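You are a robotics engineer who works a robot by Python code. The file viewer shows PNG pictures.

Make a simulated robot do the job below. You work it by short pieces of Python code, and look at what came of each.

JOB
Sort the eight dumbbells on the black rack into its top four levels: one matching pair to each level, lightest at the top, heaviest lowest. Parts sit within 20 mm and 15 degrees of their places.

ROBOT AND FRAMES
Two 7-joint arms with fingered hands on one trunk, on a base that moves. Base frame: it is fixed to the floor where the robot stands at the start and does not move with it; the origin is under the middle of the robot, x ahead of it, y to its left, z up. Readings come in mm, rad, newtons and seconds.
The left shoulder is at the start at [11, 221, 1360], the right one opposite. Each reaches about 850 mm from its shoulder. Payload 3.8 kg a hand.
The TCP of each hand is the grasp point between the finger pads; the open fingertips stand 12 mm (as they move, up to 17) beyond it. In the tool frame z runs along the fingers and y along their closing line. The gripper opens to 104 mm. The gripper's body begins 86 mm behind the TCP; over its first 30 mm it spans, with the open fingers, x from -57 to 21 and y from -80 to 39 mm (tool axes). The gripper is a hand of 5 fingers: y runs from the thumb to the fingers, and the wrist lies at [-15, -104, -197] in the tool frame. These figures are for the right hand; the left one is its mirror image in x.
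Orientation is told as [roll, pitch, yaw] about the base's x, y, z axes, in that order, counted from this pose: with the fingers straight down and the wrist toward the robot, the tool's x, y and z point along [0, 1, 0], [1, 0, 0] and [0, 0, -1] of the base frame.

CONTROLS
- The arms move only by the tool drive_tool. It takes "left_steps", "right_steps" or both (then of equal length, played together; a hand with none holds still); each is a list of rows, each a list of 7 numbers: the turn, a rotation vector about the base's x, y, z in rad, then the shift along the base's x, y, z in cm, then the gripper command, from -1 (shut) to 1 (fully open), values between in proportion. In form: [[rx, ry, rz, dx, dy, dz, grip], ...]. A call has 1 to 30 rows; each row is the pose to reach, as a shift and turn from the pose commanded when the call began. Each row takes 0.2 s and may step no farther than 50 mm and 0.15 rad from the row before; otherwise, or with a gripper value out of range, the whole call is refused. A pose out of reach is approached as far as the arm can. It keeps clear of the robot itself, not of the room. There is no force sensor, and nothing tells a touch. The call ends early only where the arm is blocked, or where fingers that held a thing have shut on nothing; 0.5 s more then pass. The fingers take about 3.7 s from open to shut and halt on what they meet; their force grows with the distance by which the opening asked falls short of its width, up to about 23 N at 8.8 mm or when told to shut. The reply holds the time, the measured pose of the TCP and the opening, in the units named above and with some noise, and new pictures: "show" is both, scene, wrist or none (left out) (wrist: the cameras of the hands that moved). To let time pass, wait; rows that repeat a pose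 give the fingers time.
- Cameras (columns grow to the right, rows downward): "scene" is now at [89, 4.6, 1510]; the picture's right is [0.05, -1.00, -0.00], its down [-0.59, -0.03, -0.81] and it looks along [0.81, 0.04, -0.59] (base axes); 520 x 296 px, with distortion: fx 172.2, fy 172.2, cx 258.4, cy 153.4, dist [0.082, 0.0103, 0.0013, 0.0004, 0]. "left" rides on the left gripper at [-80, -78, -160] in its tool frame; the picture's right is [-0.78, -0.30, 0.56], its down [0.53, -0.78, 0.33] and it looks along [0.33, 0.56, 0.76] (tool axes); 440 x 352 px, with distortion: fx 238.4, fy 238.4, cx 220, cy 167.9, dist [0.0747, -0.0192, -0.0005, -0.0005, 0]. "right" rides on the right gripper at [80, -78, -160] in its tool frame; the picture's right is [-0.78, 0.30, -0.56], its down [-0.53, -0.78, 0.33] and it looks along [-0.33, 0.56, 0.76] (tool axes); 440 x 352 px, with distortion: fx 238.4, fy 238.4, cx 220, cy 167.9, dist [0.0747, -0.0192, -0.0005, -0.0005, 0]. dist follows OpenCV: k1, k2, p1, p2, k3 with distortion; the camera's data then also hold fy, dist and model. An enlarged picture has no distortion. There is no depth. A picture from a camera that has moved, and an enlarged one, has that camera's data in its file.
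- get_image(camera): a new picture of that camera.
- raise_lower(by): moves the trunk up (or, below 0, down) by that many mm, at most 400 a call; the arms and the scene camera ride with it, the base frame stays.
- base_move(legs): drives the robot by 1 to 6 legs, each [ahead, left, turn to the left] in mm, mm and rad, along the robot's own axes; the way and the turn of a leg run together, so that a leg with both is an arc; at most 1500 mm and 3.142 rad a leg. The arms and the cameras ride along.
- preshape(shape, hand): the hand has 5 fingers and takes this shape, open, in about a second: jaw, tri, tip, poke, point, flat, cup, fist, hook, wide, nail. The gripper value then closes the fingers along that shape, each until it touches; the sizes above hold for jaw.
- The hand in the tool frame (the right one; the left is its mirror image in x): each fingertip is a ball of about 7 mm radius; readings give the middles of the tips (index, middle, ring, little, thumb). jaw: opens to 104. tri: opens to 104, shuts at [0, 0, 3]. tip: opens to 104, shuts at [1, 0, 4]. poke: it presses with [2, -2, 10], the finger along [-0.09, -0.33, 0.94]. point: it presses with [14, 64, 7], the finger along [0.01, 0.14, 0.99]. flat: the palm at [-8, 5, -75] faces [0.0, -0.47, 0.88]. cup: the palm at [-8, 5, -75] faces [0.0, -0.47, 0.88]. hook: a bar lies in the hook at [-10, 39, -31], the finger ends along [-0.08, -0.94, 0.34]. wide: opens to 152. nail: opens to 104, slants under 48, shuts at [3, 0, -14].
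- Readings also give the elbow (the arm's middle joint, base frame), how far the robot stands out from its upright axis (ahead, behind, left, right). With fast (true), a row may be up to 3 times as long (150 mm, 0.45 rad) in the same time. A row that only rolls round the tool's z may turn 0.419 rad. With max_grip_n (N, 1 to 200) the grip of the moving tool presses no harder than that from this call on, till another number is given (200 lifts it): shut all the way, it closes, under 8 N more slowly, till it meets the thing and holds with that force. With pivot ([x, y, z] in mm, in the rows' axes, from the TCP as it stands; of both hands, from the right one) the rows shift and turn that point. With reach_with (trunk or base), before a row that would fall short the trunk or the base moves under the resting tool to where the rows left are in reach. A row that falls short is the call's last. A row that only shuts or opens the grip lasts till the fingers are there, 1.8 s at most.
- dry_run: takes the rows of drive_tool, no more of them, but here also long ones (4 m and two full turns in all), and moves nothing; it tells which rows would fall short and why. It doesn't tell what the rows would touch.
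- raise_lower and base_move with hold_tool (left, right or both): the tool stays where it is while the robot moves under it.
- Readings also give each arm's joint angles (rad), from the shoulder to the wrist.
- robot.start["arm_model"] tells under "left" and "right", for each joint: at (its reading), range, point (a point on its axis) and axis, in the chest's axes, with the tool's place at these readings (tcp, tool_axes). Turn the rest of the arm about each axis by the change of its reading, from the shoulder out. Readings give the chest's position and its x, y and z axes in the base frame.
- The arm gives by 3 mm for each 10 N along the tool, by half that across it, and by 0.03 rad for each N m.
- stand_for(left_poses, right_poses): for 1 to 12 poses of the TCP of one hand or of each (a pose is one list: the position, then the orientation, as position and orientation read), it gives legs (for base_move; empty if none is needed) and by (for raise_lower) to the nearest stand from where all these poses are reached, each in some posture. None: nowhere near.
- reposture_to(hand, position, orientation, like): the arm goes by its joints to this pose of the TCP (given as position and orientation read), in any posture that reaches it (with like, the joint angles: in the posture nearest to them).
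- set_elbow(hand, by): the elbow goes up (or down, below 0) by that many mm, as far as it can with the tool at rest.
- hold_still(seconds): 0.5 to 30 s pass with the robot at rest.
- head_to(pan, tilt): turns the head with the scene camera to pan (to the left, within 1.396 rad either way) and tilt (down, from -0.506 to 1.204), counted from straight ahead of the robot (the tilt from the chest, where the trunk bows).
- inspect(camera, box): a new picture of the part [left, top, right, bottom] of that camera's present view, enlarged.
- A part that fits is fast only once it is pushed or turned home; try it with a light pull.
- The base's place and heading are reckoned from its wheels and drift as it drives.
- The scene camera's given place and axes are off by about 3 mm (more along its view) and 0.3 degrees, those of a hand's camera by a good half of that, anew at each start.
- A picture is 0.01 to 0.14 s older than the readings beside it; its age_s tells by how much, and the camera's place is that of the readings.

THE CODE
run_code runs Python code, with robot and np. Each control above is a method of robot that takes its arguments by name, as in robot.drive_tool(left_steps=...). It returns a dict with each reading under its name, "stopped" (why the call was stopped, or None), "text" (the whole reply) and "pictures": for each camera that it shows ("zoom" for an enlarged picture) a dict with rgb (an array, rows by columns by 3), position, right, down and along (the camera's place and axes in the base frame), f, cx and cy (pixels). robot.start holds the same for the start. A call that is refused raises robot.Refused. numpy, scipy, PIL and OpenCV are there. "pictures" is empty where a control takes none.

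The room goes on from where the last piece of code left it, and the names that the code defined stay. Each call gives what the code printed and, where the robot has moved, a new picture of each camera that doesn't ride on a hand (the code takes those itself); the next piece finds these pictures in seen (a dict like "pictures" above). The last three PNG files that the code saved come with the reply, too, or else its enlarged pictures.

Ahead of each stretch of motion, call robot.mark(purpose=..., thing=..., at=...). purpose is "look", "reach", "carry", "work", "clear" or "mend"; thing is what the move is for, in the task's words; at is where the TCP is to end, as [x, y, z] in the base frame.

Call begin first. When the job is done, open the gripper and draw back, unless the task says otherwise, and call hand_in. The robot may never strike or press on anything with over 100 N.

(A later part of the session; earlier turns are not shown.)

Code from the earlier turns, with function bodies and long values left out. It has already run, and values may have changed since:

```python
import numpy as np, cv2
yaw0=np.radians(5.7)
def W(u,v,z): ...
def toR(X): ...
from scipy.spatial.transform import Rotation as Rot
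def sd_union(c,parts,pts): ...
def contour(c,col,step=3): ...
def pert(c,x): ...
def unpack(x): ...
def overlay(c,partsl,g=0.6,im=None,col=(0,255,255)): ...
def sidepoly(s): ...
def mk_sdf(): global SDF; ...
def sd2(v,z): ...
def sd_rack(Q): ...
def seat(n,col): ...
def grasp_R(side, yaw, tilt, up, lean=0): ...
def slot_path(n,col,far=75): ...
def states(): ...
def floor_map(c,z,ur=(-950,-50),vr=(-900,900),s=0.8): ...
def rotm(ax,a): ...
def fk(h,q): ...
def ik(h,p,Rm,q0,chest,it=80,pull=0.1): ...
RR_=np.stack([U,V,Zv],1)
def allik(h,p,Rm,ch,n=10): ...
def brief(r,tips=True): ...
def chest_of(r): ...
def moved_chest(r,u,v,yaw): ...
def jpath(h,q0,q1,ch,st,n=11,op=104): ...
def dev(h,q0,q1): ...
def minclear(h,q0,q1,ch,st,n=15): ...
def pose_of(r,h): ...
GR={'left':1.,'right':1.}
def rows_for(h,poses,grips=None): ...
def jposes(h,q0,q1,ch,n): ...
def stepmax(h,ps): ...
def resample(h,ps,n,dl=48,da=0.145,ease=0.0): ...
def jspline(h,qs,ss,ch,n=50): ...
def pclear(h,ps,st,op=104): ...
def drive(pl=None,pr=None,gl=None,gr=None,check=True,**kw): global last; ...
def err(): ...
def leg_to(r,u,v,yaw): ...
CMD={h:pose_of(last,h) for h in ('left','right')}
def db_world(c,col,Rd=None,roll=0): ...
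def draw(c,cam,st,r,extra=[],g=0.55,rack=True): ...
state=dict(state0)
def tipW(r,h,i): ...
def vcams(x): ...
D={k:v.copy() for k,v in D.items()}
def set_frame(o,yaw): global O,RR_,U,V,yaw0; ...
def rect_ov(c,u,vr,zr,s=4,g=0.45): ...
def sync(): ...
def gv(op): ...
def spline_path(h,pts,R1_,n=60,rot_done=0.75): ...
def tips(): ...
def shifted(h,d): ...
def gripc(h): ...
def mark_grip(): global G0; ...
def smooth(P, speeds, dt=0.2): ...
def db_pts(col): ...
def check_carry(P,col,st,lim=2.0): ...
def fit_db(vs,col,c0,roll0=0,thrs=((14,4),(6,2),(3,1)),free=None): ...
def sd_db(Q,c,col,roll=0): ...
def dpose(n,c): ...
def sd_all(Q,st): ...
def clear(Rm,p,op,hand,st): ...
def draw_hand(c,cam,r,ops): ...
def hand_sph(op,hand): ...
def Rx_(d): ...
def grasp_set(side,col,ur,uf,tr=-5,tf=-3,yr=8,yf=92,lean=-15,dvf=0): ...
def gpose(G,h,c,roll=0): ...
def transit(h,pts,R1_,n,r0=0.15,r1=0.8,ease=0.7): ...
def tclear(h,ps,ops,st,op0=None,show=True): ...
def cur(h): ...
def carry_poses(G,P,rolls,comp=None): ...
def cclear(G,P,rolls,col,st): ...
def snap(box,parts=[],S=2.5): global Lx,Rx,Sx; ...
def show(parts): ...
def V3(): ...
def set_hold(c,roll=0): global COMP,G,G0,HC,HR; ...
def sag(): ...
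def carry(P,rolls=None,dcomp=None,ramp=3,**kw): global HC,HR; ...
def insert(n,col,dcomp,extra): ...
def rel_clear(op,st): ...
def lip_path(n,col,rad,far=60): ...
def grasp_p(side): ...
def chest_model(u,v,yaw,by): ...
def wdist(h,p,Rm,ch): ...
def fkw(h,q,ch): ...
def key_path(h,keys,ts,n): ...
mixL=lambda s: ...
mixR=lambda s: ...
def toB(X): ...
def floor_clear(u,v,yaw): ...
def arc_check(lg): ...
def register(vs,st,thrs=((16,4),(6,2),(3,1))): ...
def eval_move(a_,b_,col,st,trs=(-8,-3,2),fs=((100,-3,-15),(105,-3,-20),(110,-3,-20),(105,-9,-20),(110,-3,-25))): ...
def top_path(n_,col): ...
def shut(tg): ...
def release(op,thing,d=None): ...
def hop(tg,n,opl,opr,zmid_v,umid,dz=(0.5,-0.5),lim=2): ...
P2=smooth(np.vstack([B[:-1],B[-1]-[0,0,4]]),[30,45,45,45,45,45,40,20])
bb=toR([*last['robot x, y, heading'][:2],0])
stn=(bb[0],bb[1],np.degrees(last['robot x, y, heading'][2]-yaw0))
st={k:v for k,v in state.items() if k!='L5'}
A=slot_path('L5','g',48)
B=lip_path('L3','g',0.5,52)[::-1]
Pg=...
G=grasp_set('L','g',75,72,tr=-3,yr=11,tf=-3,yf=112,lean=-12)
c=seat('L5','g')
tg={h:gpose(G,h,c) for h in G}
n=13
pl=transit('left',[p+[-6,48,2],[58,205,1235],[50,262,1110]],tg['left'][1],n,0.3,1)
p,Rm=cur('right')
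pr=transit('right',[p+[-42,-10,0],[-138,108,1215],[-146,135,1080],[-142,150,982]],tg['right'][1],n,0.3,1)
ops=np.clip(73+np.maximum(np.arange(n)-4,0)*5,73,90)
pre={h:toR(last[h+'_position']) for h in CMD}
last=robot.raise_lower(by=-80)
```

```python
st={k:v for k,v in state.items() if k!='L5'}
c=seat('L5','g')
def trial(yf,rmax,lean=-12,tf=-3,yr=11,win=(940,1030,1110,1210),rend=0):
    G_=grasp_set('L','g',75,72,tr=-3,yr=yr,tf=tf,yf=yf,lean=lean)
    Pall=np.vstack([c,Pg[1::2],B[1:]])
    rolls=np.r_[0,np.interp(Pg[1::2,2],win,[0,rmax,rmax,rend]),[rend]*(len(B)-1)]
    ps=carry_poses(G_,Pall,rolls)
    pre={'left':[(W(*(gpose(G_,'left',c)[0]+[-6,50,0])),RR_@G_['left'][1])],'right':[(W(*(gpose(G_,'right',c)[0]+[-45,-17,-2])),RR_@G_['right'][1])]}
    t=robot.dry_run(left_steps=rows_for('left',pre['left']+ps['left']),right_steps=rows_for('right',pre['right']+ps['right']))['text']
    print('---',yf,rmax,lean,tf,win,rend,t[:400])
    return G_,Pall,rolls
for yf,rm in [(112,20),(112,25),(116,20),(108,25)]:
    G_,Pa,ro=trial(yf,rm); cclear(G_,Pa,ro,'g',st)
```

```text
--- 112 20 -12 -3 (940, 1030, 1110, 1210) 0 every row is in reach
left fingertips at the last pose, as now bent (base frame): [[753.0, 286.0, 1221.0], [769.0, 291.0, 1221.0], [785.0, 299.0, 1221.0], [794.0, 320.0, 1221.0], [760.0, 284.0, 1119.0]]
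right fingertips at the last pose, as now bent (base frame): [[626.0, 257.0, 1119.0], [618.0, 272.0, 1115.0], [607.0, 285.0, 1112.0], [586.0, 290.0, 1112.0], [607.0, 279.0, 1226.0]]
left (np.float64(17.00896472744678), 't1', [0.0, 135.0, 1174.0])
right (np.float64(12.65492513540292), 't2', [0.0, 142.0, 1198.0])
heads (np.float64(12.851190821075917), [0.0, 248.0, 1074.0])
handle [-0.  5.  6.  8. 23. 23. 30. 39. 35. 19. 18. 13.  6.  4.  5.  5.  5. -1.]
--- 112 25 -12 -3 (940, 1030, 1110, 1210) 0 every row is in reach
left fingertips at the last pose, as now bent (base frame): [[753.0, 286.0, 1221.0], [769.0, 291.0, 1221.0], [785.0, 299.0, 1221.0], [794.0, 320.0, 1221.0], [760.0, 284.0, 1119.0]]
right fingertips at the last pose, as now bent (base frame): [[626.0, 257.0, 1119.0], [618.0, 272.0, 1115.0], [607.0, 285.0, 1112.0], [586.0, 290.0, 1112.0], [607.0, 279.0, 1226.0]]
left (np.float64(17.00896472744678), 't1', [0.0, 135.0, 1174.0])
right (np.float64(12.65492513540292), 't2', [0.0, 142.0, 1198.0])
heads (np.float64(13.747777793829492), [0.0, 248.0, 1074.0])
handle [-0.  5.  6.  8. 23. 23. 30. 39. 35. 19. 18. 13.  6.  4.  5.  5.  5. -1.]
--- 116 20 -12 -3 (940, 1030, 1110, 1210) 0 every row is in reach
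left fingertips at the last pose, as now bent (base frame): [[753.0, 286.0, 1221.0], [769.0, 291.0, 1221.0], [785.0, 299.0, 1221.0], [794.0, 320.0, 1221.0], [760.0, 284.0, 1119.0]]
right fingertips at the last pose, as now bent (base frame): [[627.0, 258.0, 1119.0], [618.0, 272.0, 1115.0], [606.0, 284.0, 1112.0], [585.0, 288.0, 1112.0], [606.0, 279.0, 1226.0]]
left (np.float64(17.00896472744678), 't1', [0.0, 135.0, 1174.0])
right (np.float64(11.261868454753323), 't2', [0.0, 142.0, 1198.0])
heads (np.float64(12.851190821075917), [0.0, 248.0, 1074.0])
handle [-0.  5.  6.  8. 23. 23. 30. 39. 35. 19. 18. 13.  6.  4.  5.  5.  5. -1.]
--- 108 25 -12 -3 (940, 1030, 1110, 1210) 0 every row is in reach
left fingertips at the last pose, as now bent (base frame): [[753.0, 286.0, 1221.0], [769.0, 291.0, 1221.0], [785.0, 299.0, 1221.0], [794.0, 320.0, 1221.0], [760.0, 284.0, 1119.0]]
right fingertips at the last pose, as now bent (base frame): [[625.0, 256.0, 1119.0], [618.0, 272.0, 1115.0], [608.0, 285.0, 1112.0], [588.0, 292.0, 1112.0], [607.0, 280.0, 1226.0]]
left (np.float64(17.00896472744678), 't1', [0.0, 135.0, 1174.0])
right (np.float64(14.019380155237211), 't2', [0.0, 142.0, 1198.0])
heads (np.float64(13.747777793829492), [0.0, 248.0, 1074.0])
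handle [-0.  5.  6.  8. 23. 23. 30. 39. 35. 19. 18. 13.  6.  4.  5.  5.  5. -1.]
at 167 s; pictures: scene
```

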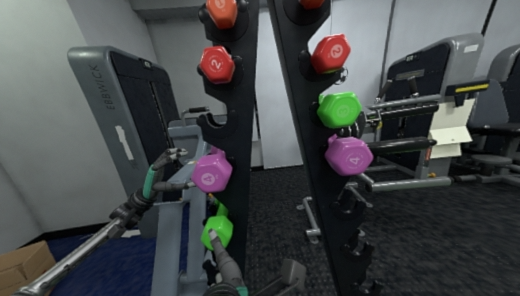

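```python
G=grasp_set('L','g',75,72,tr=-3,yr=11,tf=-3,yf=112,lean=-12)
Pall=np.vstack([c,Pg[1::2],B[1:]]);ro=np.r_[0,np.interp(Pg[1::2,2],(940,1030,1110,1210),[0,20,20,0]),[0]*(len(B)-1)]
for off in ([0,8,0],[-6,0,6],[6,0,-4],[0,-6,6],[-6,8,6]):
    ps=carry_poses(G,Pall+off,ro)
    pre={'left':[(W(*(gpose(G,'left',c)[0]+[-6,50,0])),RR_@G['left'][1])],'right':[(W(*(gpose(G,'right',c)[0]+[-45,-17,-2])),RR_@G['right'][1])]}
    print(off,robot.dry_run(left_steps=rows_for('left',pre['left']+ps['left']),right_steps=rows_for('right',pre['right']+ps['right']))['text'][:120].split('\n')[0])
tg={h:gpose(G,h,c) for h in G}
print(cur('left'),cur('right'),GR)
N=10
pl=transit('left',[[58,262,965],tg['left'][0]+[-8,62,6],tg['left'][0]+[-4,35,0.5],tg['left'][0]+[0,0,0.5]],tg['left'][1],N)
pr=transit('right',[tg['right'][0]+[-45,-17,-1],tg['right'][0]+[0,0,-1.5]],tg['right'][1],N)
tclear('left',pl,88,state);tclear('right',pr,95,state)
print([toR(p).round() for p,_ in pl]); print(D['g'])
```

```text
[0, 8, 0] every row is in reach
[-6, 0, 6] every row is in reach
[6, 0, -4] every row is in reach
[0, -6, 6] every row is in reach
[-6, 8, 6] every row is in reach
(array([  48.18,  262.64, 1034.8 ]), array([[ 0.98, -0.01,  0.2 ],
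       [ 0.2 ,  0.05, -0.98],
       [ 0.  ,  1.  ,  0.05]])) (array([-144.46,  151.38,  903.3 ]), array([[ 0.36,  0.13,  0.92],
       [-0.91, -0.17,  0.38],
       [ 0.21, -0.98,  0.05]])) {'left': 0.6923076923076923, 'right': 0.8461538461538463}
left [30.  0.] 49 48 39 32 30 30 25 12 8/i2 5/i1
right [9.89 0.  ] 34 30 26 20 16 13 11 9/i1 7/i1 6/i1
[array([  50.,  263., 1025.]), array([  52.,  263., 1008.]), array([ 55., 262., 987.]), array([ 58., 262., 963.]), array([ 62., 257., 934.]), array([ 65., 247., 909.]), array([ 69., 229., 901.]), array([ 71., 207., 899.]), array([ 73., 191., 899.]), array([ 74., 181., 899.])]
[ 67.11  50.28 197.09  15.68]
at 167 s; pictures: scene
```

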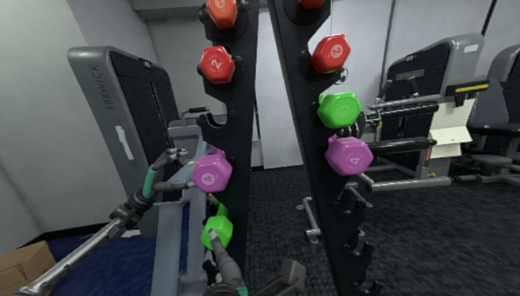

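```python
robot.mark(purpose='reach',thing='green dumbbell on the left, level 5',at=[float(x) for x in W(*tg['left'][0])])
drive(pl,pr,gv(88),gv(95));brief(last);err();tips()
snap([160,130,290,290],[db_world(c,'g')])
```

```text
t 169.6 stopped None
left [ 74.6  179.08 896.2 ] op 87.8 q [0.869, 0.763, -0.342, 0.763, 0.007, 1.485, 1.229]
     [[-5.2, 50.9, 4.1], [11.9, 51.7, 4.1], [27.9, 51.6, 1.3], [43.3, 51.8, -15.7], [-0.5, -51.6, 2.1]]
right [-72.79 174.74 894.6 ] op 94.5 q [1.674, -0.178, -1.595, 1.587, -2.679, 1.169, 1.028]
     [[6.7, 54.6, 4.0], [-10.4, 53.2, 3.7], [-28.5, 55.3, 0.0], [-42.1, 51.1, -16.5], [0.1, -54.7, 3.1]]
chest [83.4, 166.4, 1046.3] [0.9043, -0.3248, -0.277] base [36.5, 183.9, -0.348] [-129.0, 328.0] [659.0, 365.0, 606.0, 345.0]
left joints allow a turn about the tool's z of [0.175, -1.92]
right joints allow a turn about the tool's z of [2.443, -0.698]
left read-cmd [ 0.36 -1.7  -3.29] rot(mrad) [ 5.  5. -8.]
right read-cmd [ 1.99 -1.   -2.94] rot(mrad) [ 1. -3.  0.]
left 87.8 [[70.0, 176.5, 947.3], [86.8, 179.6, 948.0], [102.0, 185.3, 947.7], [114.1, 204.8, 947.0], [74.7, 174.5, 844.8]]
right 94.5 [[-59.7, 160.7, 842.9], [-66.3, 176.4, 840.7], [-75.9, 191.1, 834.7], [-96.5, 198.1, 835.0], [-76.9, 185.3, 948.2]]
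Traceback (most recent call last):
  File "code100", line 3, in <module>
    snap([160,130,290,290],[db_world(c,'g')])
    ~~~~^^^^^^^^^^^^^^^^^^^^^^^^^^^^^^^^^^^^^
  File "code46", line 8, in snap
    Lx=mosaic('left',[120,0,440,352],S=S);Rx=mosaic('right',[0,0,320,352],S=S);Sx=mosaic('scene',box,S=6);show(parts)
                                                                                                          ~~~~^^^^^^^
  File "code46", line 10, in show
    Image.fromarray(draw(Sx,'scene',{},last,parts,rack=False)).save('a.png')
                    ~~~~^^^^^^^^^^^^^^^^^^^^^^^^^^^^^^^^^^^^^
  File "code33", line 13, in draw
    parts=[P for P in parts if ((P-cc['position'])@cc['along']).min()>20]
                                 ~^~~~~~~~~~~~~~~
ValueError: setting an array element with a sequence. The requested array has an inhomogeneous shape after 1 dimensions. The detected shape was (3,) + inhomogeneous part.
at 170 s; pictures: scene, 1440_zoom.png, 1441_zoom.png, 1442_zoom.png
```

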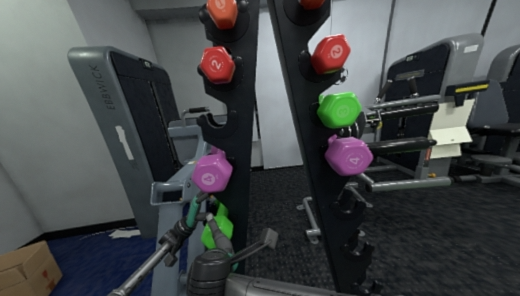

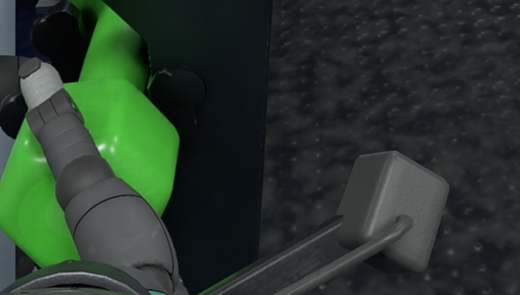

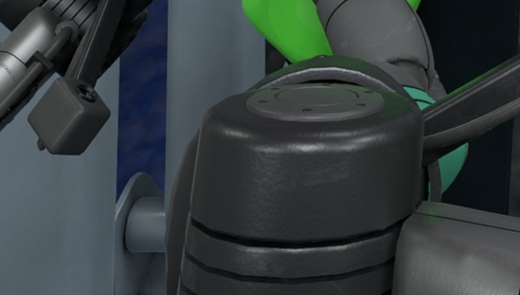

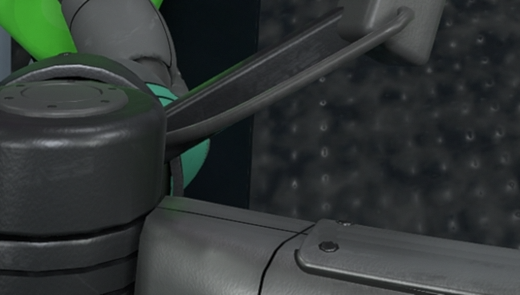

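```python
show(db_world(c,'g'))
```

```text
at 170 s; pictures: a.png, b.png
```

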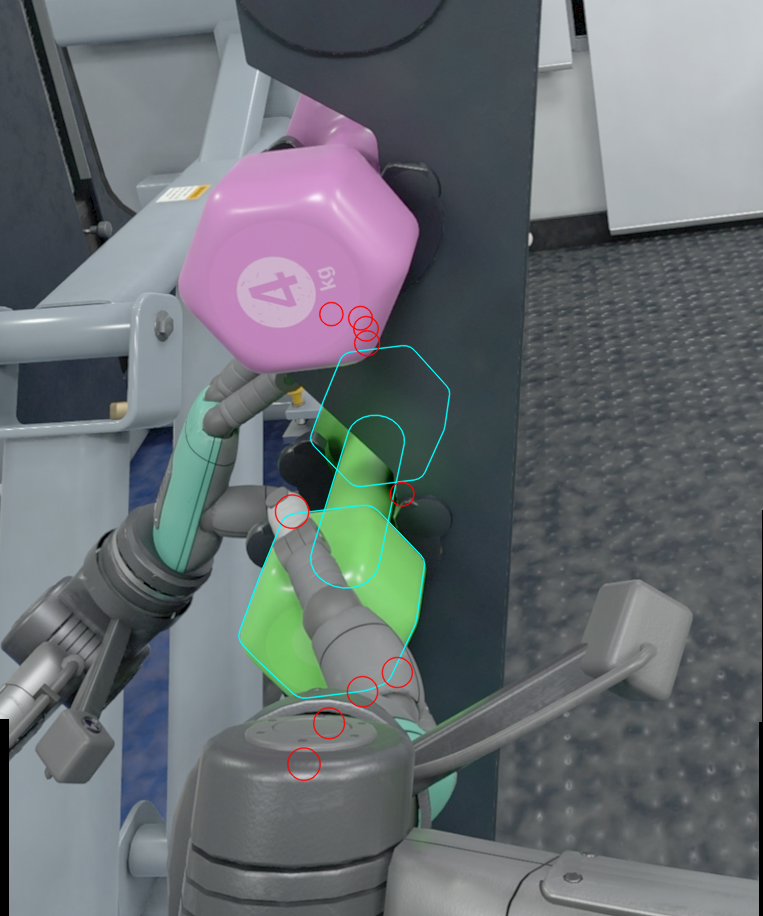

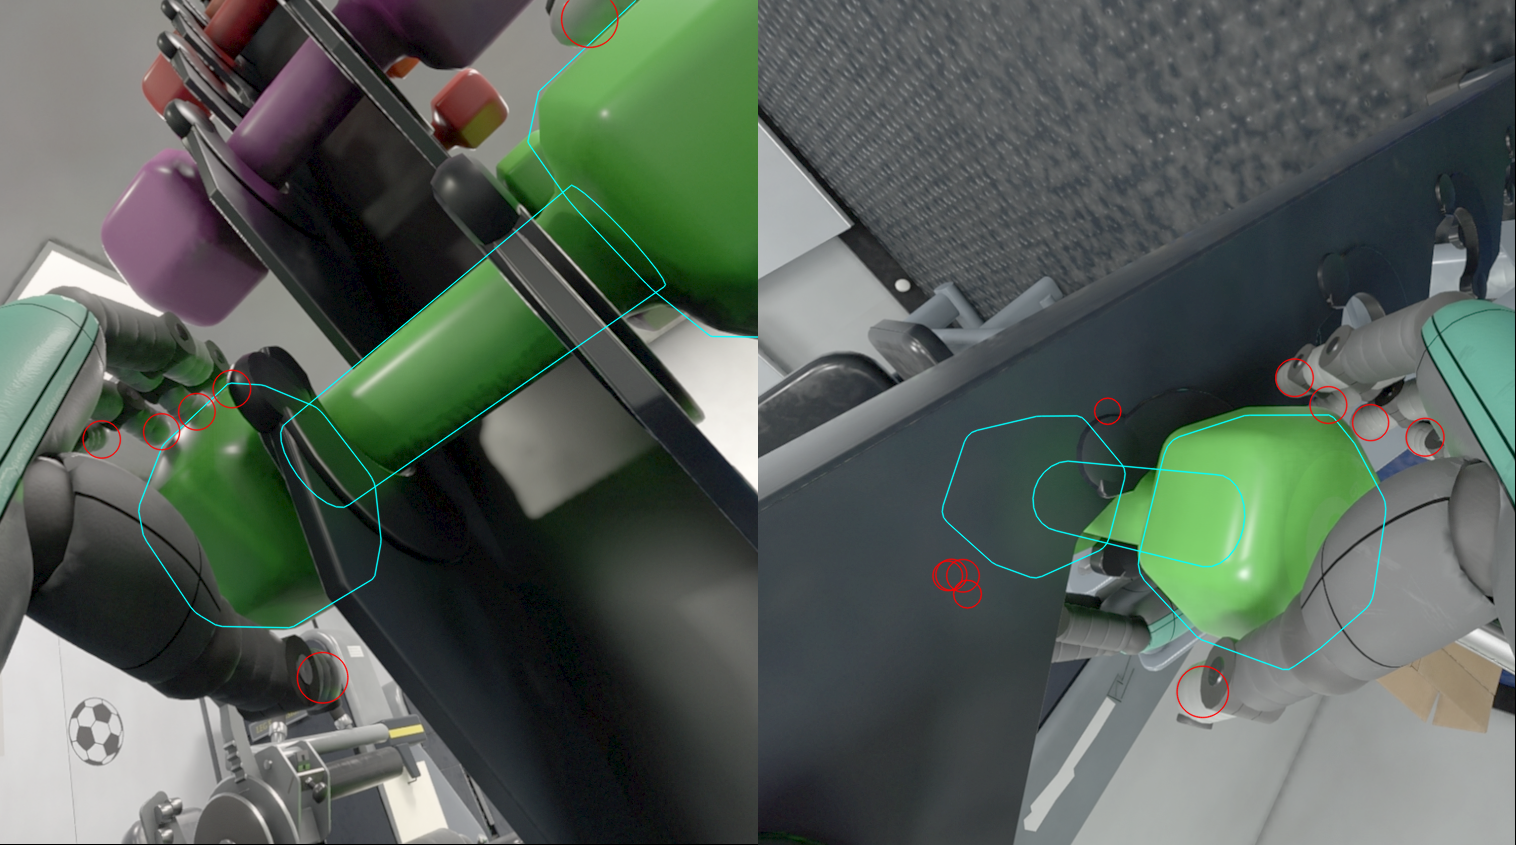

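```python
x,_=fit_db(V3(),'g',c,0)
assert np.abs(x[:3]-c).max()<3
tg2={'left':(tg['left'][0]+[0,0.5,1.3],tg['left'][1]),'right':(tg['right'][0]+[-0.5,0,1.0],tg['right'][1])}
shut(tg2)
snap([160,130,290,290],db_world(c,'g'));x,_=fit_db(V3(),'g',c,0)
```

```text
g centre [  3.61 175.61 899.45] yaw,pitch,roll [-1.32 -2.69  0.21] n [112, 81, 126] rms 0.95
Traceback (most recent call last):
  File "code102", line 2, in <module>
    assert np.abs(x[:3]-c).max()<3
           ^^^^^^^^^^^^^^^^^^^^^^^
AssertionError
at 170 s; pictures: none, as the robot has not moved
```

```python
tg2={'left':(tg['left'][0]+[0.5,0,1.5],tg['left'][1]),'right':(tg['right'][0]+[0,0,0],tg['right'][1])}
shut(tg2)
snap([160,130,290,290],db_world(c,'g'));x,_=fit_db(V3(),'g',c,0)
```

```text
trim {'left': array([0.32, 0.85, 2.64]), 'right': array([-0.99,  0.5 ,  2.97])}
t 171.9 stopped None
left [ 75.05 180.54 898.7 ] op 61.1 q [0.867, 0.768, -0.34, 0.768, 0.009, 1.48, 1.232]
     [[-5.2, 37.7, 3.7], [11.0, 37.1, 4.3], [26.5, 33.9, 0.2], [41.6, 33.2, -11.9], [-0.5, -38.6, 3.4]]
right [-73.8  176.55 898.2 ] op 60.8 q [1.677, -0.176, -1.588, 1.593, -2.674, 1.176, 1.026]
     [[5.7, 42.2, 4.5], [-10.9, 38.1, 4.0], [-28.1, 35.6, 0.3], [-43.2, 36.6, -11.5], [1.4, -37.7, 2.5]]
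chest [83.6, 166.4, 1046.2] [0.9042, -0.3249, -0.2772] base [36.5, 183.9, -0.348] [-129.0, 328.0] [662.0, 365.0, 607.0, 345.0]
left joints allow a turn about the tool's z of [0.175, -1.92]
right joints allow a turn about the tool's z of [2.443, -0.698]
left read-cmd [ 0.5  -1.09 -3.43] rot(mrad) [ 8.  7. -9.]
right read-cmd [ 1.97  0.32 -2.31] rot(mrad) [ 2. -2.  1.]
left 61.1 [[70.5, 177.6, 936.6], [86.5, 179.9, 935.9], [101.1, 186.6, 932.4], [113.7, 201.2, 931.1], [75.3, 175.4, 860.3]]
right 60.8 [[-62.2, 165.8, 858.4], [-69.1, 181.5, 858.9], [-79.0, 196.2, 857.6], [-95.2, 205.4, 852.9], [-75.8, 182.7, 935.5]]
g centre [  0.87 176.19 899.07] yaw,pitch,roll [-0.84 -0.98 -0.67] n [120, 114, 124] rms 0.97
at 172 s; pictures: scene, a.png, b.png
```

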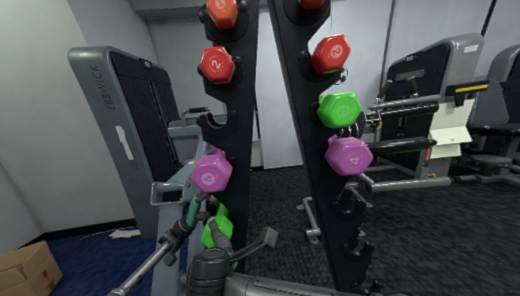

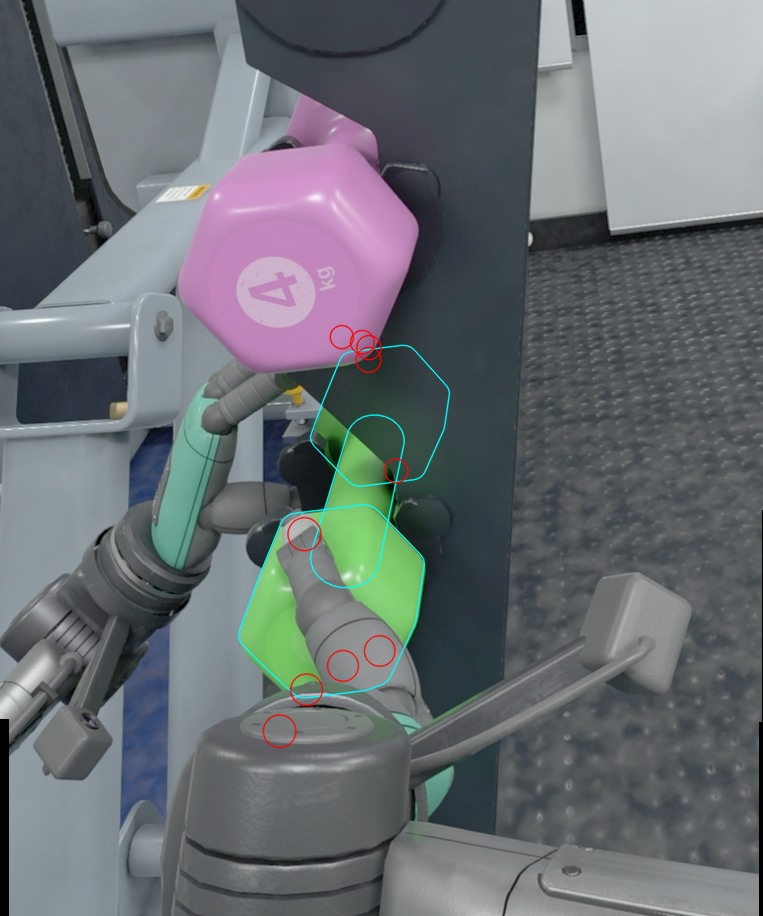

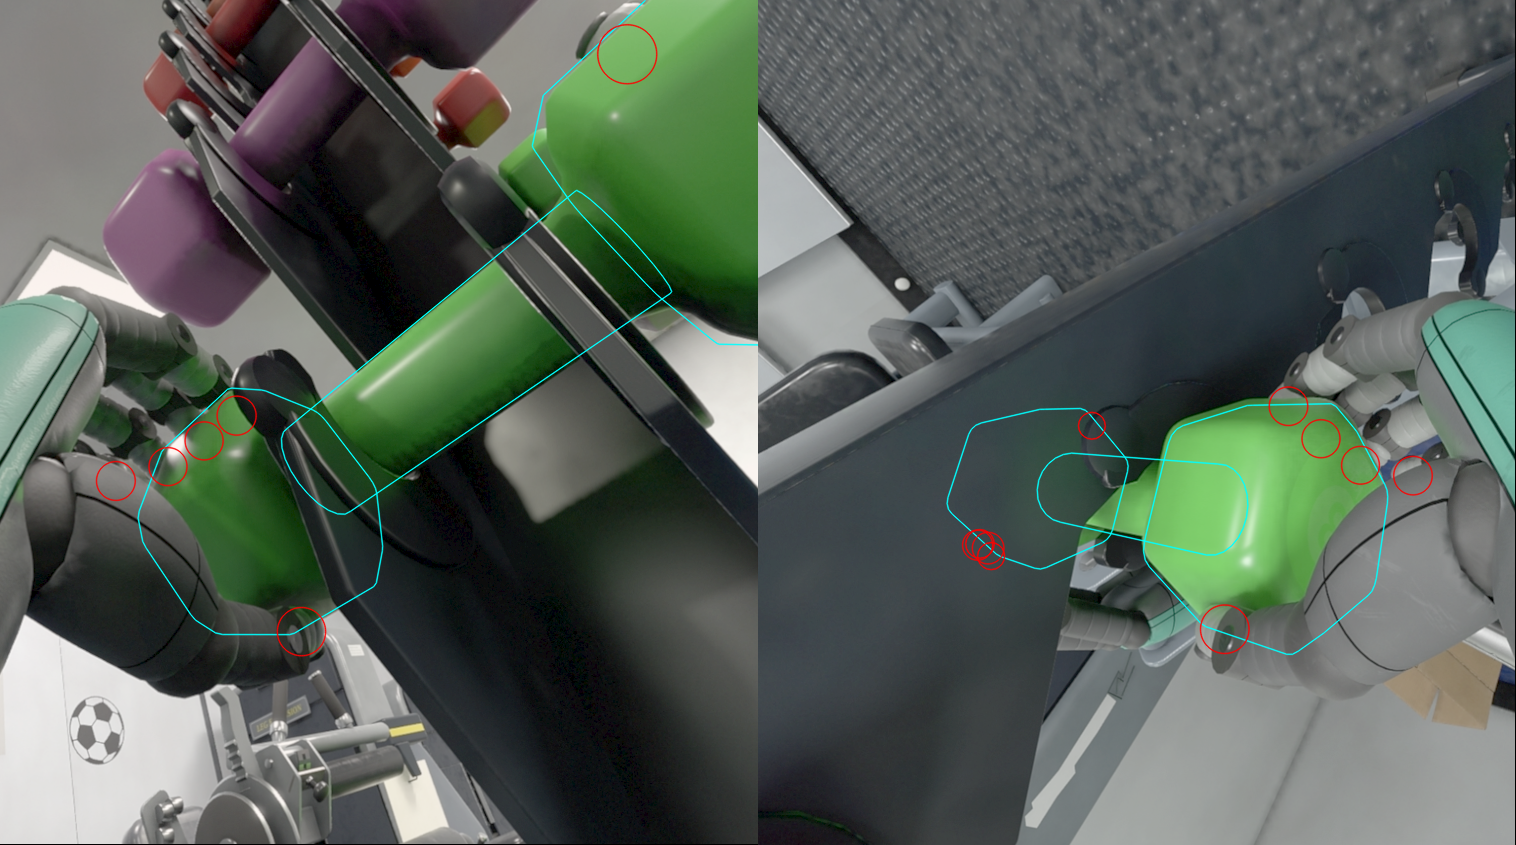

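```python
set_hold(c);state.pop('L5')
rolls=np.interp(Pg[:,2],(940,1030,1110,1210),[0,20,20,0])
assert cclear(G,Pg,rolls,'g',state)>4
ps=carry_poses(G,np.vstack([Pg,B[1:]]),np.r_[rolls,[0]*7],{'right':np.array([-1,0,4.5]),'left':np.array([-1,0,4.5])})
t=robot.dry_run(left_steps=rows_for('left',ps['left']),right_steps=rows_for('right',ps['right']))['text'];print(t[:60]);assert t.startswith('every row')
robot.mark(purpose='carry',thing='green dumbbell to level 3, left',at=[float(x) for x in W(*gpose(G,'left',seat('L3','g'))[0])])
carry(Pg,rolls,dcomp={'right':[-1,0,4.5],'left':[-1,0,4.5]},ramp=2);brief(last);err();tips();sg_=sag()
snap([140,40,290,200],db_world(HC,'g'));x,_=fit_db(V3(),'g',HC,0);print(HC)
```

```text
left (np.float64(17.68266528905217), 't1', [0.0, 177.0, 903.0])
right (np.float64(15.836600936216943), 't1', [0.0, 243.0, 1017.0])
heads (np.float64(14.831061890227133), [0.0, 250.0, 1073.0])
handle [ 4.  5.  5.  6.  5.  8. 16. 23. 23. 23. 29. 30. 29. 39. 48. 35. 23. 19. 18. 18. 19.]
every row is in reach
left fingertips at the last pose, as n
t 176.6 stopped None
left [  78.82  191.4  1225.1 ] op 58.3 q [1.253, 1.044, -0.326, 1.178, -0.073, 0.944, 1.73]
     [[-6.2, 34.0, 3.5], [10.3, 34.6, 4.2], [26.5, 33.9, 0.2], [41.6, 33.2, -11.9], [0.1, -43.7, 3.3]]
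right [ -69.78  185.98 1223.5 ] op 60.1 q [2.628, -0.255, -1.47, 1.133, -1.587, 1.1, 0.684]
     [[5.4, 45.0, 3.9], [-11.1, 42.3, 4.4], [-27.8, 38.4, 0.3], [-43.2, 36.6, -11.5], [-0.4, -34.8, 2.8]]
chest [88.5, 166.5, 1047.7] [0.9035, -0.3252, -0.2792] base [36.6, 183.9, -0.348] [-129.0, 328.0] [661.0, 365.0, 618.0, 345.0]
left joints allow a turn about the tool's z of [0.698, -0.873]
right joints allow a turn about the tool's z of [4.712, -0.175]
left read-cmd [ 5.26 -0.74 -4.62] rot(mrad) [ 6.  6. -3.]
right read-cmd [ 6.99 -0.76 -4.6 ] rot(mrad) [ 3. 10. -3.]
left 58.3 [[73.3, 188.4, 1259.3], [89.6, 190.8, 1259.8], [104.8, 197.7, 1258.8], [117.3, 212.4, 1257.5], [79.7, 186.2, 1181.6]]
right 60.1 [[-59.1, 174.8, 1180.7], [-64.8, 190.5, 1180.1], [-75.0, 204.9, 1180.3], [-91.6, 214.9, 1178.5], [-71.3, 193.3, 1257.6]]
sag {'left': array([ 3.66,  0.28, -0.78]), 'right': array([ 4.11, -0.67, -1.16])}
g centre [   1.78  187.58 1218.02] yaw,pitch,roll [ 1.28  1.05 -0.44] n [39, 169, 111] rms 0.81
[   0.    187.37 1222.29]
at 177 s; pictures: scene, a.png, b.png
```

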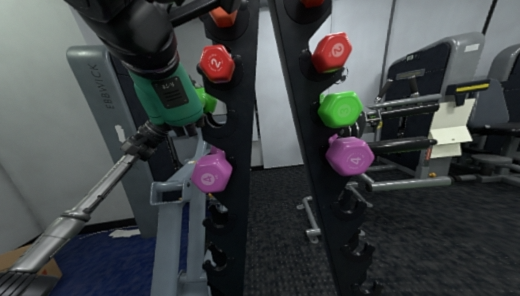

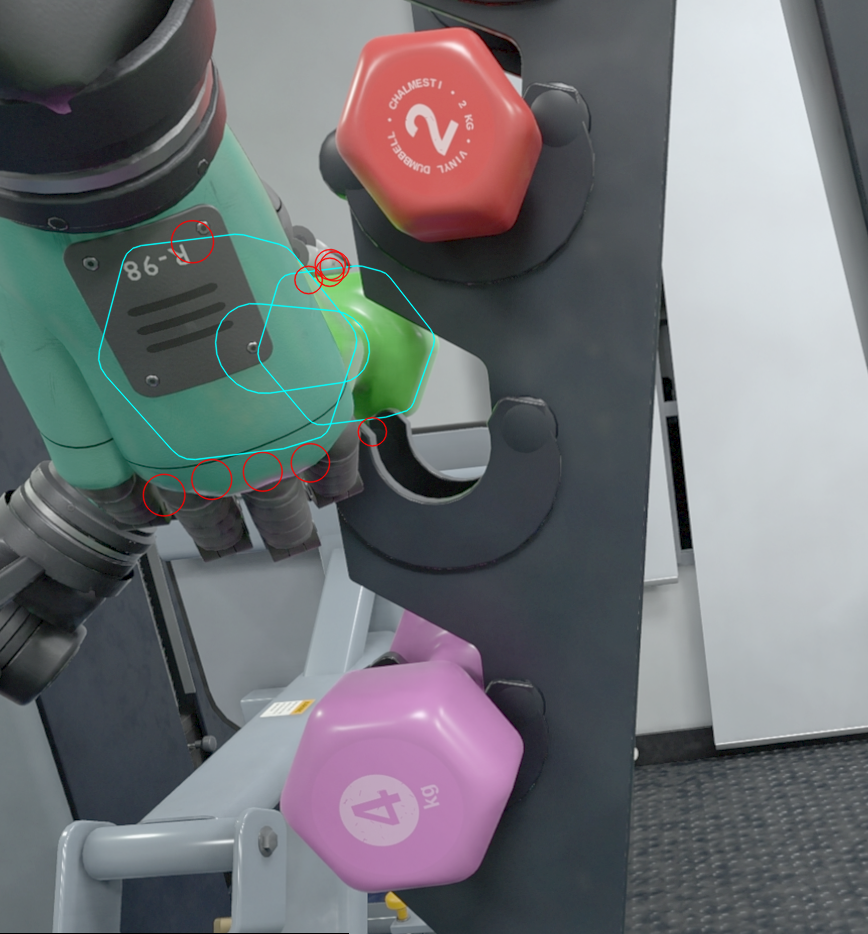

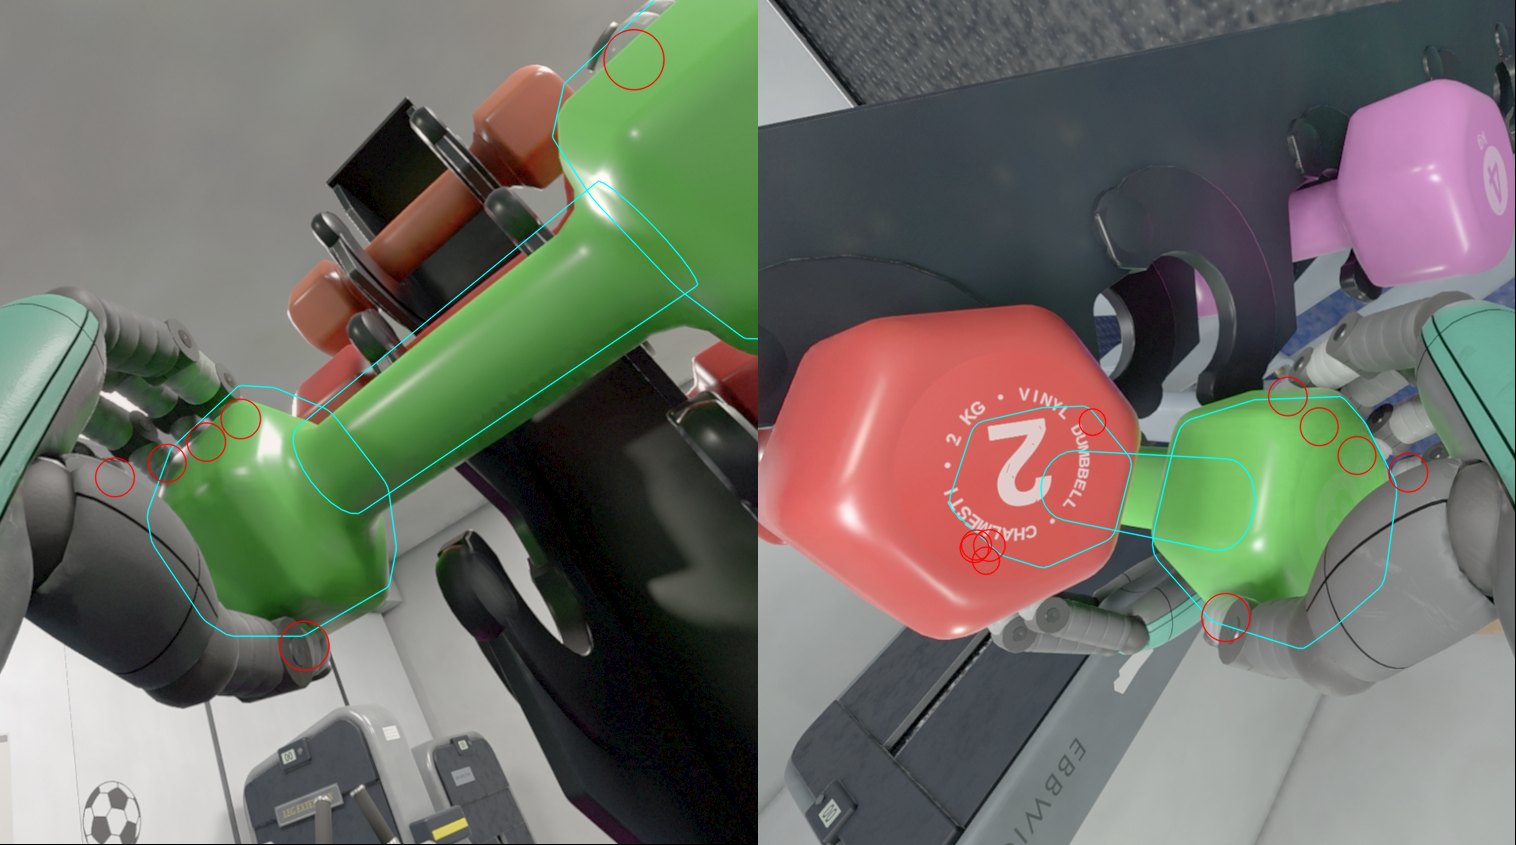

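```python
P=smooth(np.vstack([HC,B[2:-1],B[-1]-[0,0,5]]),[35,50,50,50,45,40,20])
assert cclear(G,P,0,'g',state)>2.5
carry(P,0,dcomp={'left':[-3,0,1.8],'right':[-3,0.4,1.8]},ramp=1);brief(last);err();sag();tips()
c3=seat('L3','g')
snap([140,40,290,200],db_world(c3,'g'));x,_=fit_db(V3(),'g',c3,0);print(c3)
```

```text
left (np.float64(16.002872215635303), 't1', [0.0, 135.0, 1170.0])
right (np.float64(12.573019725284894), 't2', [0.0, 141.0, 1195.0])
heads (np.float64(14.46566617946706), [0.0, 154.0, 1210.0])
handle [15. 10.  6.  4.  5.  5.  5.  5. -1. -5.]
t 179.0 stopped None
left [  72.47  139.18 1175.4 ] op 57.9 q [1.114, 0.965, -0.293, 1.279, -0.049, 0.883, 1.588]
     [[-6.0, 35.4, 4.2], [12.1, 37.2, 4.2], [26.5, 33.9, 0.2], [41.6, 33.2, -11.9], [0.7, -41.0, 3.2]]
right [ -74.74  135.52 1175.8 ] op 59.5 q [2.555, -0.054, -1.55, 1.442, -1.693, 1.025, 0.815]
     [[6.9, 43.1, 3.8], [-11.1, 40.8, 4.4], [-27.6, 35.9, -0.1], [-43.2, 36.6, -11.5], [0.9, -36.9, 2.4]]
chest [84.6, 166.9, 1048.5] [0.9042, -0.3251, -0.2769] base [36.6, 183.9, -0.348] [-129.0, 328.0] [678.0, 365.0, 571.0, 345.0]
left joints allow a turn about the tool's z of [1.047, -1.047]
right joints allow a turn about the tool's z of [5.411, -0.698]
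left read-cmd [ 1.91 -0.96 -2.8 ] rot(mrad) [-0.  4. -2.]
right read-cmd [ 5.03  0.38 -0.78] rot(mrad) [ 3.  4. -4.]
sag {'left': array([-1.89,  0.18,  5.22]), 'right': array([-0.9 ,  0.18,  6.54])}
left 57.9 [[67.2, 135.7, 1211.0], [84.9, 139.3, 1212.7], [98.3, 145.7, 1209.2], [110.9, 160.4, 1207.8], [74.0, 134.1, 1134.6]]
right 59.5 [[-63.6, 123.3, 1135.2], [-69.7, 140.3, 1133.9], [-80.3, 154.6, 1135.1], [-96.3, 164.5, 1130.7], [-76.7, 141.9, 1212.2]]
g centre [  -1.37  131.09 1178.56] yaw,pitch,roll [ -3.01  -3.15 -12.41] n [137, 62] rms 0.91
[   0.    135.37 1173.97]
at 179 s; pictures: scene, a.png, b.png
```

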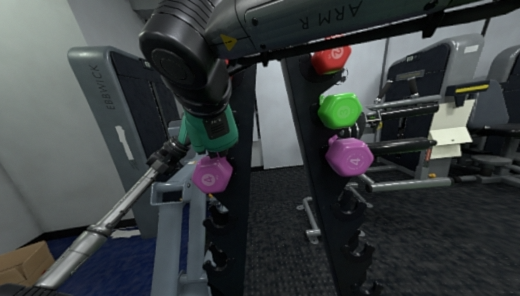

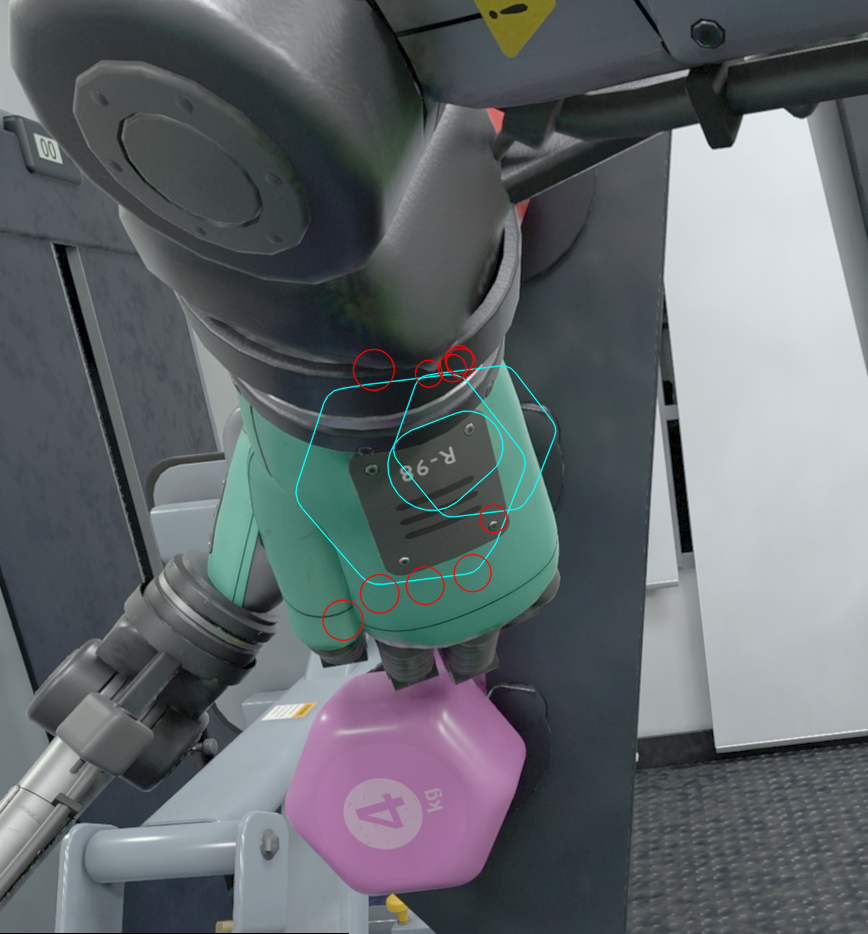

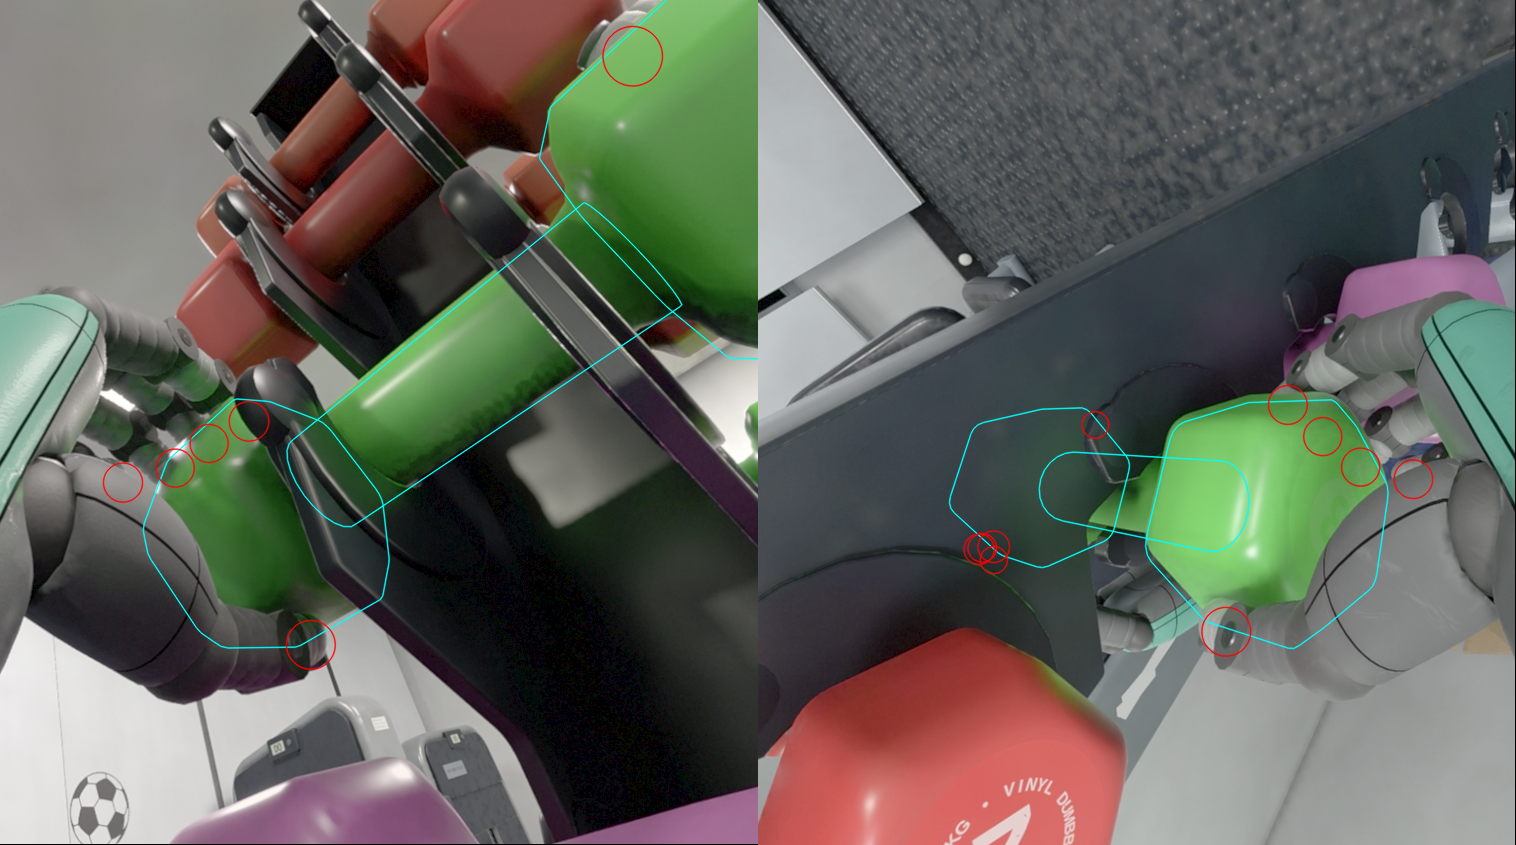

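```python
state['L3']='g'
st={k:v for k,v in state.items() if k!='L3'}
for op in (80,84,88,92): rel_clear(op,st);rel_clear(op,state)
for dz in (0,-2,-3,-4):
    Rm=RR_.T@pose_of(last,'right')[1];p=toR(last['right_position'])+[0,0,dz]
    print(dz,[clear(Rm,p,op,'right',s)[:2] for op in (86,90) for s in (st,state)])
print(cur('left')[0],cur('right')[0])
print(last['left_elbow'] if 'left_elbow' in last else [k for k in last], toR(last['right_elbow']) if 'right_elbow' in last else '')
print(toR(seen['scene']['position']))
```

```text
80 {'left': (np.float64(15.41386477775331), 't1'), 'right': (np.float64(14.56446253045937), 'l2')}
80 {'left': (np.float64(3.652767847256638), 'i1'), 'right': (np.float64(-0.2808639952978309), 'i1')}
84 {'left': (np.float64(14.916097325195956), 't2'), 'right': (np.float64(12.976437075317257), 'l2')}
84 {'left': (np.float64(4.697119577327688), 'i1'), 'right': (np.float64(0.5227553922442638), 'i1')}
88 {'left': (np.float64(13.679921721153228), 't2'), 'right': (np.float64(11.303948607790522), 'l2')}
88 {'left': (np.float64(5.7485234644198515), 'i1'), 'right': (np.float64(1.1838983890572479), 'i1')}
92 {'left': (np.float64(12.4437461171105), 't2'), 'right': (np.float64(9.568331665273337), 'ltip')}
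92 {'left': (np.float64(6.8187061640565405), 'i1'), 'right': (np.float64(1.8457140079317753), 'i1')}
0 [(np.float64(12.14972817291027), 'l2'), (np.float64(0.853241031932491), 'i1'), (np.float64(10.458131616084948), 'ltip'), (np.float64(1.5147238773411615), 'i1')]
-2 [(np.float64(10.159004542227565), 'l2'), (np.float64(2.5881334158159675), 'i1'), (np.float64(8.458909609095404), 'ltip'), (np.float64(3.253153646585787), 'i1')]
-3 [(np.float64(9.164280583406109), 'l2'), (np.float64(3.4630895285165835), 'i1'), (np.float64(7.459357062606195), 'ltip'), (np.float64(4.1296865843165165), 'i1')]
-4 [(np.float64(8.170063333396973), 'l2'), (np.float64(3.682311908286472), 't2'), (np.float64(6.459851705722382), 'ltip'), (np.float64(5.010763249437993), 'i1')]
[  70.56  140.14 1178.2 ] [ -79.77  135.14 1176.58]
[412.1, 536.6, 939.6] [-453.43 -181.92 1227.7 ]
[-442.39   49.61 1212.4 ]
at 179 s; pictures: none, as the robot has not moved
```

```python
def Rz_(d): return Rot.from_euler('z',np.radians(d)).as_matrix()
CM0={h:(CMD[h][0].copy(),CMD[h][1].copy()) for h in CMD}
def retreat_plan(N=16,endr=(-205,40,960),dy=22,endl=(-10,340,1060),z0=-3):
    l0,Rl=cur('left');r0,Rr=cur('right')
    pl=transit('left',[l0+[-4,35,0],l0+[-10,80,0],l0+[-30,145,-20],endl],Rl,N)
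    pr=transit('right',[r0+[-28,-11,z0],r0+[-58,-23,z0],r0+[-90,-42,z0-22],r0+[-112,-65,-100],endr],Rz_(dy)@Rr,N,0.25,0.9)
    return pl,pr
pl,pr=retreat_plan()
tclear('left',pl,84,state);tclear('right',pr,88,state)
print(robot.dry_run(left_steps=rows_for('left',pl),right_steps=rows_for('right',pr))['text'][:300])
print([toR(p).round().tolist() for p,_ in pr])
```

```text
left [24.09  0.  ] 3/t2 4/t2 7/ttip 17 26 38 56 66 75 84 92 101 111 119 126 129
right [27.43  0.05] 2/i1 6/i2 10/itip 20 37 49 54 63 69 74 88 93 96 98 98 99
every row is in reach
left fingertips at the last pose, as now bent (base frame): [[648.0, 476.0, 1093.0], [666.0, 482.0, 1094.0], [679.0, 490.0, 1089.0], [690.0, 506.0, 1090.0], [655.0, 475.0, 1016.0]]
right fingertips at the last pose, as now bent (base frame): [[508.0, 157.0, 917.0], [495.0, 168.
[[-87.0, 132.0, 1175.0], [-99.0, 128.0, 1174.0], [-114.0, 122.0, 1174.0], [-133.0, 114.0, 1174.0], [-152.0, 105.0, 1169.0], [-169.0, 94.0, 1153.0], [-178.0, 86.0, 1134.0], [-185.0, 79.0, 1109.0], [-191.0, 72.0, 1083.0], [-195.0, 65.0, 1059.0], [-198.0, 59.0, 1037.0], [-201.0, 54.0, 1015.0], [-203.0, 49.0, 996.0], [-204.0, 45.0, 980.0], [-205.0, 42.0, 968.0], [-205.0, 40.0, 960.0]]
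at 179 s; pictures: scene
```

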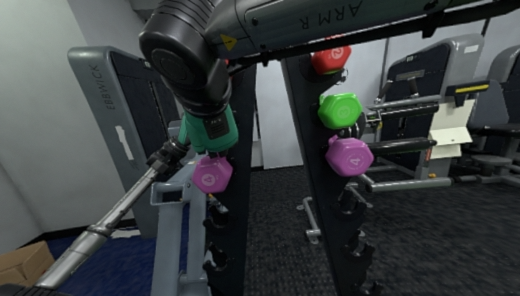

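```python
release({'left':86,'right':89},'green dumbbell in level 3, left',{'left':[0,0,-1.5],'right':[-1,0,-2]})
print(rel_clear(88,st),rel_clear(87,state));tips()
assert last['left_opening']>82 and last['right_opening']>84
pl,pr=retreat_plan(N=14,endl=(-30,320,1100),z0=-1)
a=tclear('left',pl,86,state);b=tclear('right',pr,89,state)
assert min(a,b)>2 and rel_clear(87,state)>1.5
robot.mark(purpose='clear',thing='green dumbbell in level 3, left',at=[float(x) for x in pl[-1][0]])
drive(pl,pr);brief(last,False);err()
```

```text
t 180.7 stopped None
left [  70.92  139.75 1173.5 ] op 86.5 q [1.101, 0.965, -0.29, 1.283, -0.045, 0.887, 1.583]
right [ -77.3   135.09 1171.1 ] op 86.6 q [2.552, -0.052, -1.557, 1.457, -1.702, 1.021, 0.829]
chest [83.2, 166.8, 1047.5] [0.9046, -0.325, -0.2757] base [36.5, 183.9, -0.348] [-129.0, 328.0] [673.0, 365.0, 569.0, 345.0]
left joints allow a turn about the tool's z of [1.047, -1.047]
right joints allow a turn about the tool's z of [5.411, -0.698]
left read-cmd [ 0.36 -0.39 -3.2 ] rot(mrad) [ 3.  3. -2.]
right read-cmd [ 3.47 -0.05 -3.48] rot(mrad) [ 1.  3. -2.]
88 {'left': (np.float64(11.826701133848879), 't2'), 'right': (np.float64(6.7973842858404225), 'ltip')}
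87 {'left': (np.float64(3.944267539870137), 'i1'), 'right': (np.float64(3.749460499962936), 't2')}
6.7973842858404225 3.749460499962936
left 86.5 [[65.4, 137.5, 1223.5], [82.5, 140.1, 1223.5], [97.5, 146.3, 1223.4], [109.5, 165.8, 1223.2], [72.0, 134.3, 1122.8]]
right 86.6 [[-65.0, 122.3, 1121.8], [-70.9, 137.9, 1119.5], [-80.7, 151.0, 1115.0], [-100.6, 160.3, 1114.8], [-81.5, 145.1, 1222.5]]
left [26.03  0.  ] 6/t2 6/t2 10 19 28 43 60 69 78 85 92 99 100 101
right [31.26  0.06] 4/i1 8/i2 13 29 45 53 63 70 76 91 95 97 98 99
87 {'left': (np.float64(3.944267539870137), 'i1'), 'right': (np.float64(3.749460499962936), 't2')}
t 183.9 stopped None
left [ -29.52  319.67 1095.1 ] op 86.5 q [0.021, 1.061, 0.642, 1.504, 0.113, 1.192, 1.618]
right [-204.53   38.5   957.2 ] op 86.2 q [2.192, 0.611, -1.829, 2.33, -2.306, 0.646, 0.901]
chest [83.7, 167.7, 1049.7] [0.9049, -0.3251, -0.2746] base [36.5, 183.9, -0.348] [-129.0, 328.0] [503.0, 365.0, 687.0, 426.0]
left joints allow a turn about the tool's z of [1.222, -1.396]
right joints allow a turn about the tool's z of [4.189, -0.524]
left read-cmd [ 0.48 -0.33 -4.9 ] rot(mrad) [ 3.  3. -3.]
right read-cmd [ 0.47 -1.5  -2.8 ] rot(mrad) [ 3.  1. -9.]
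at 184 s; pictures: scene
```

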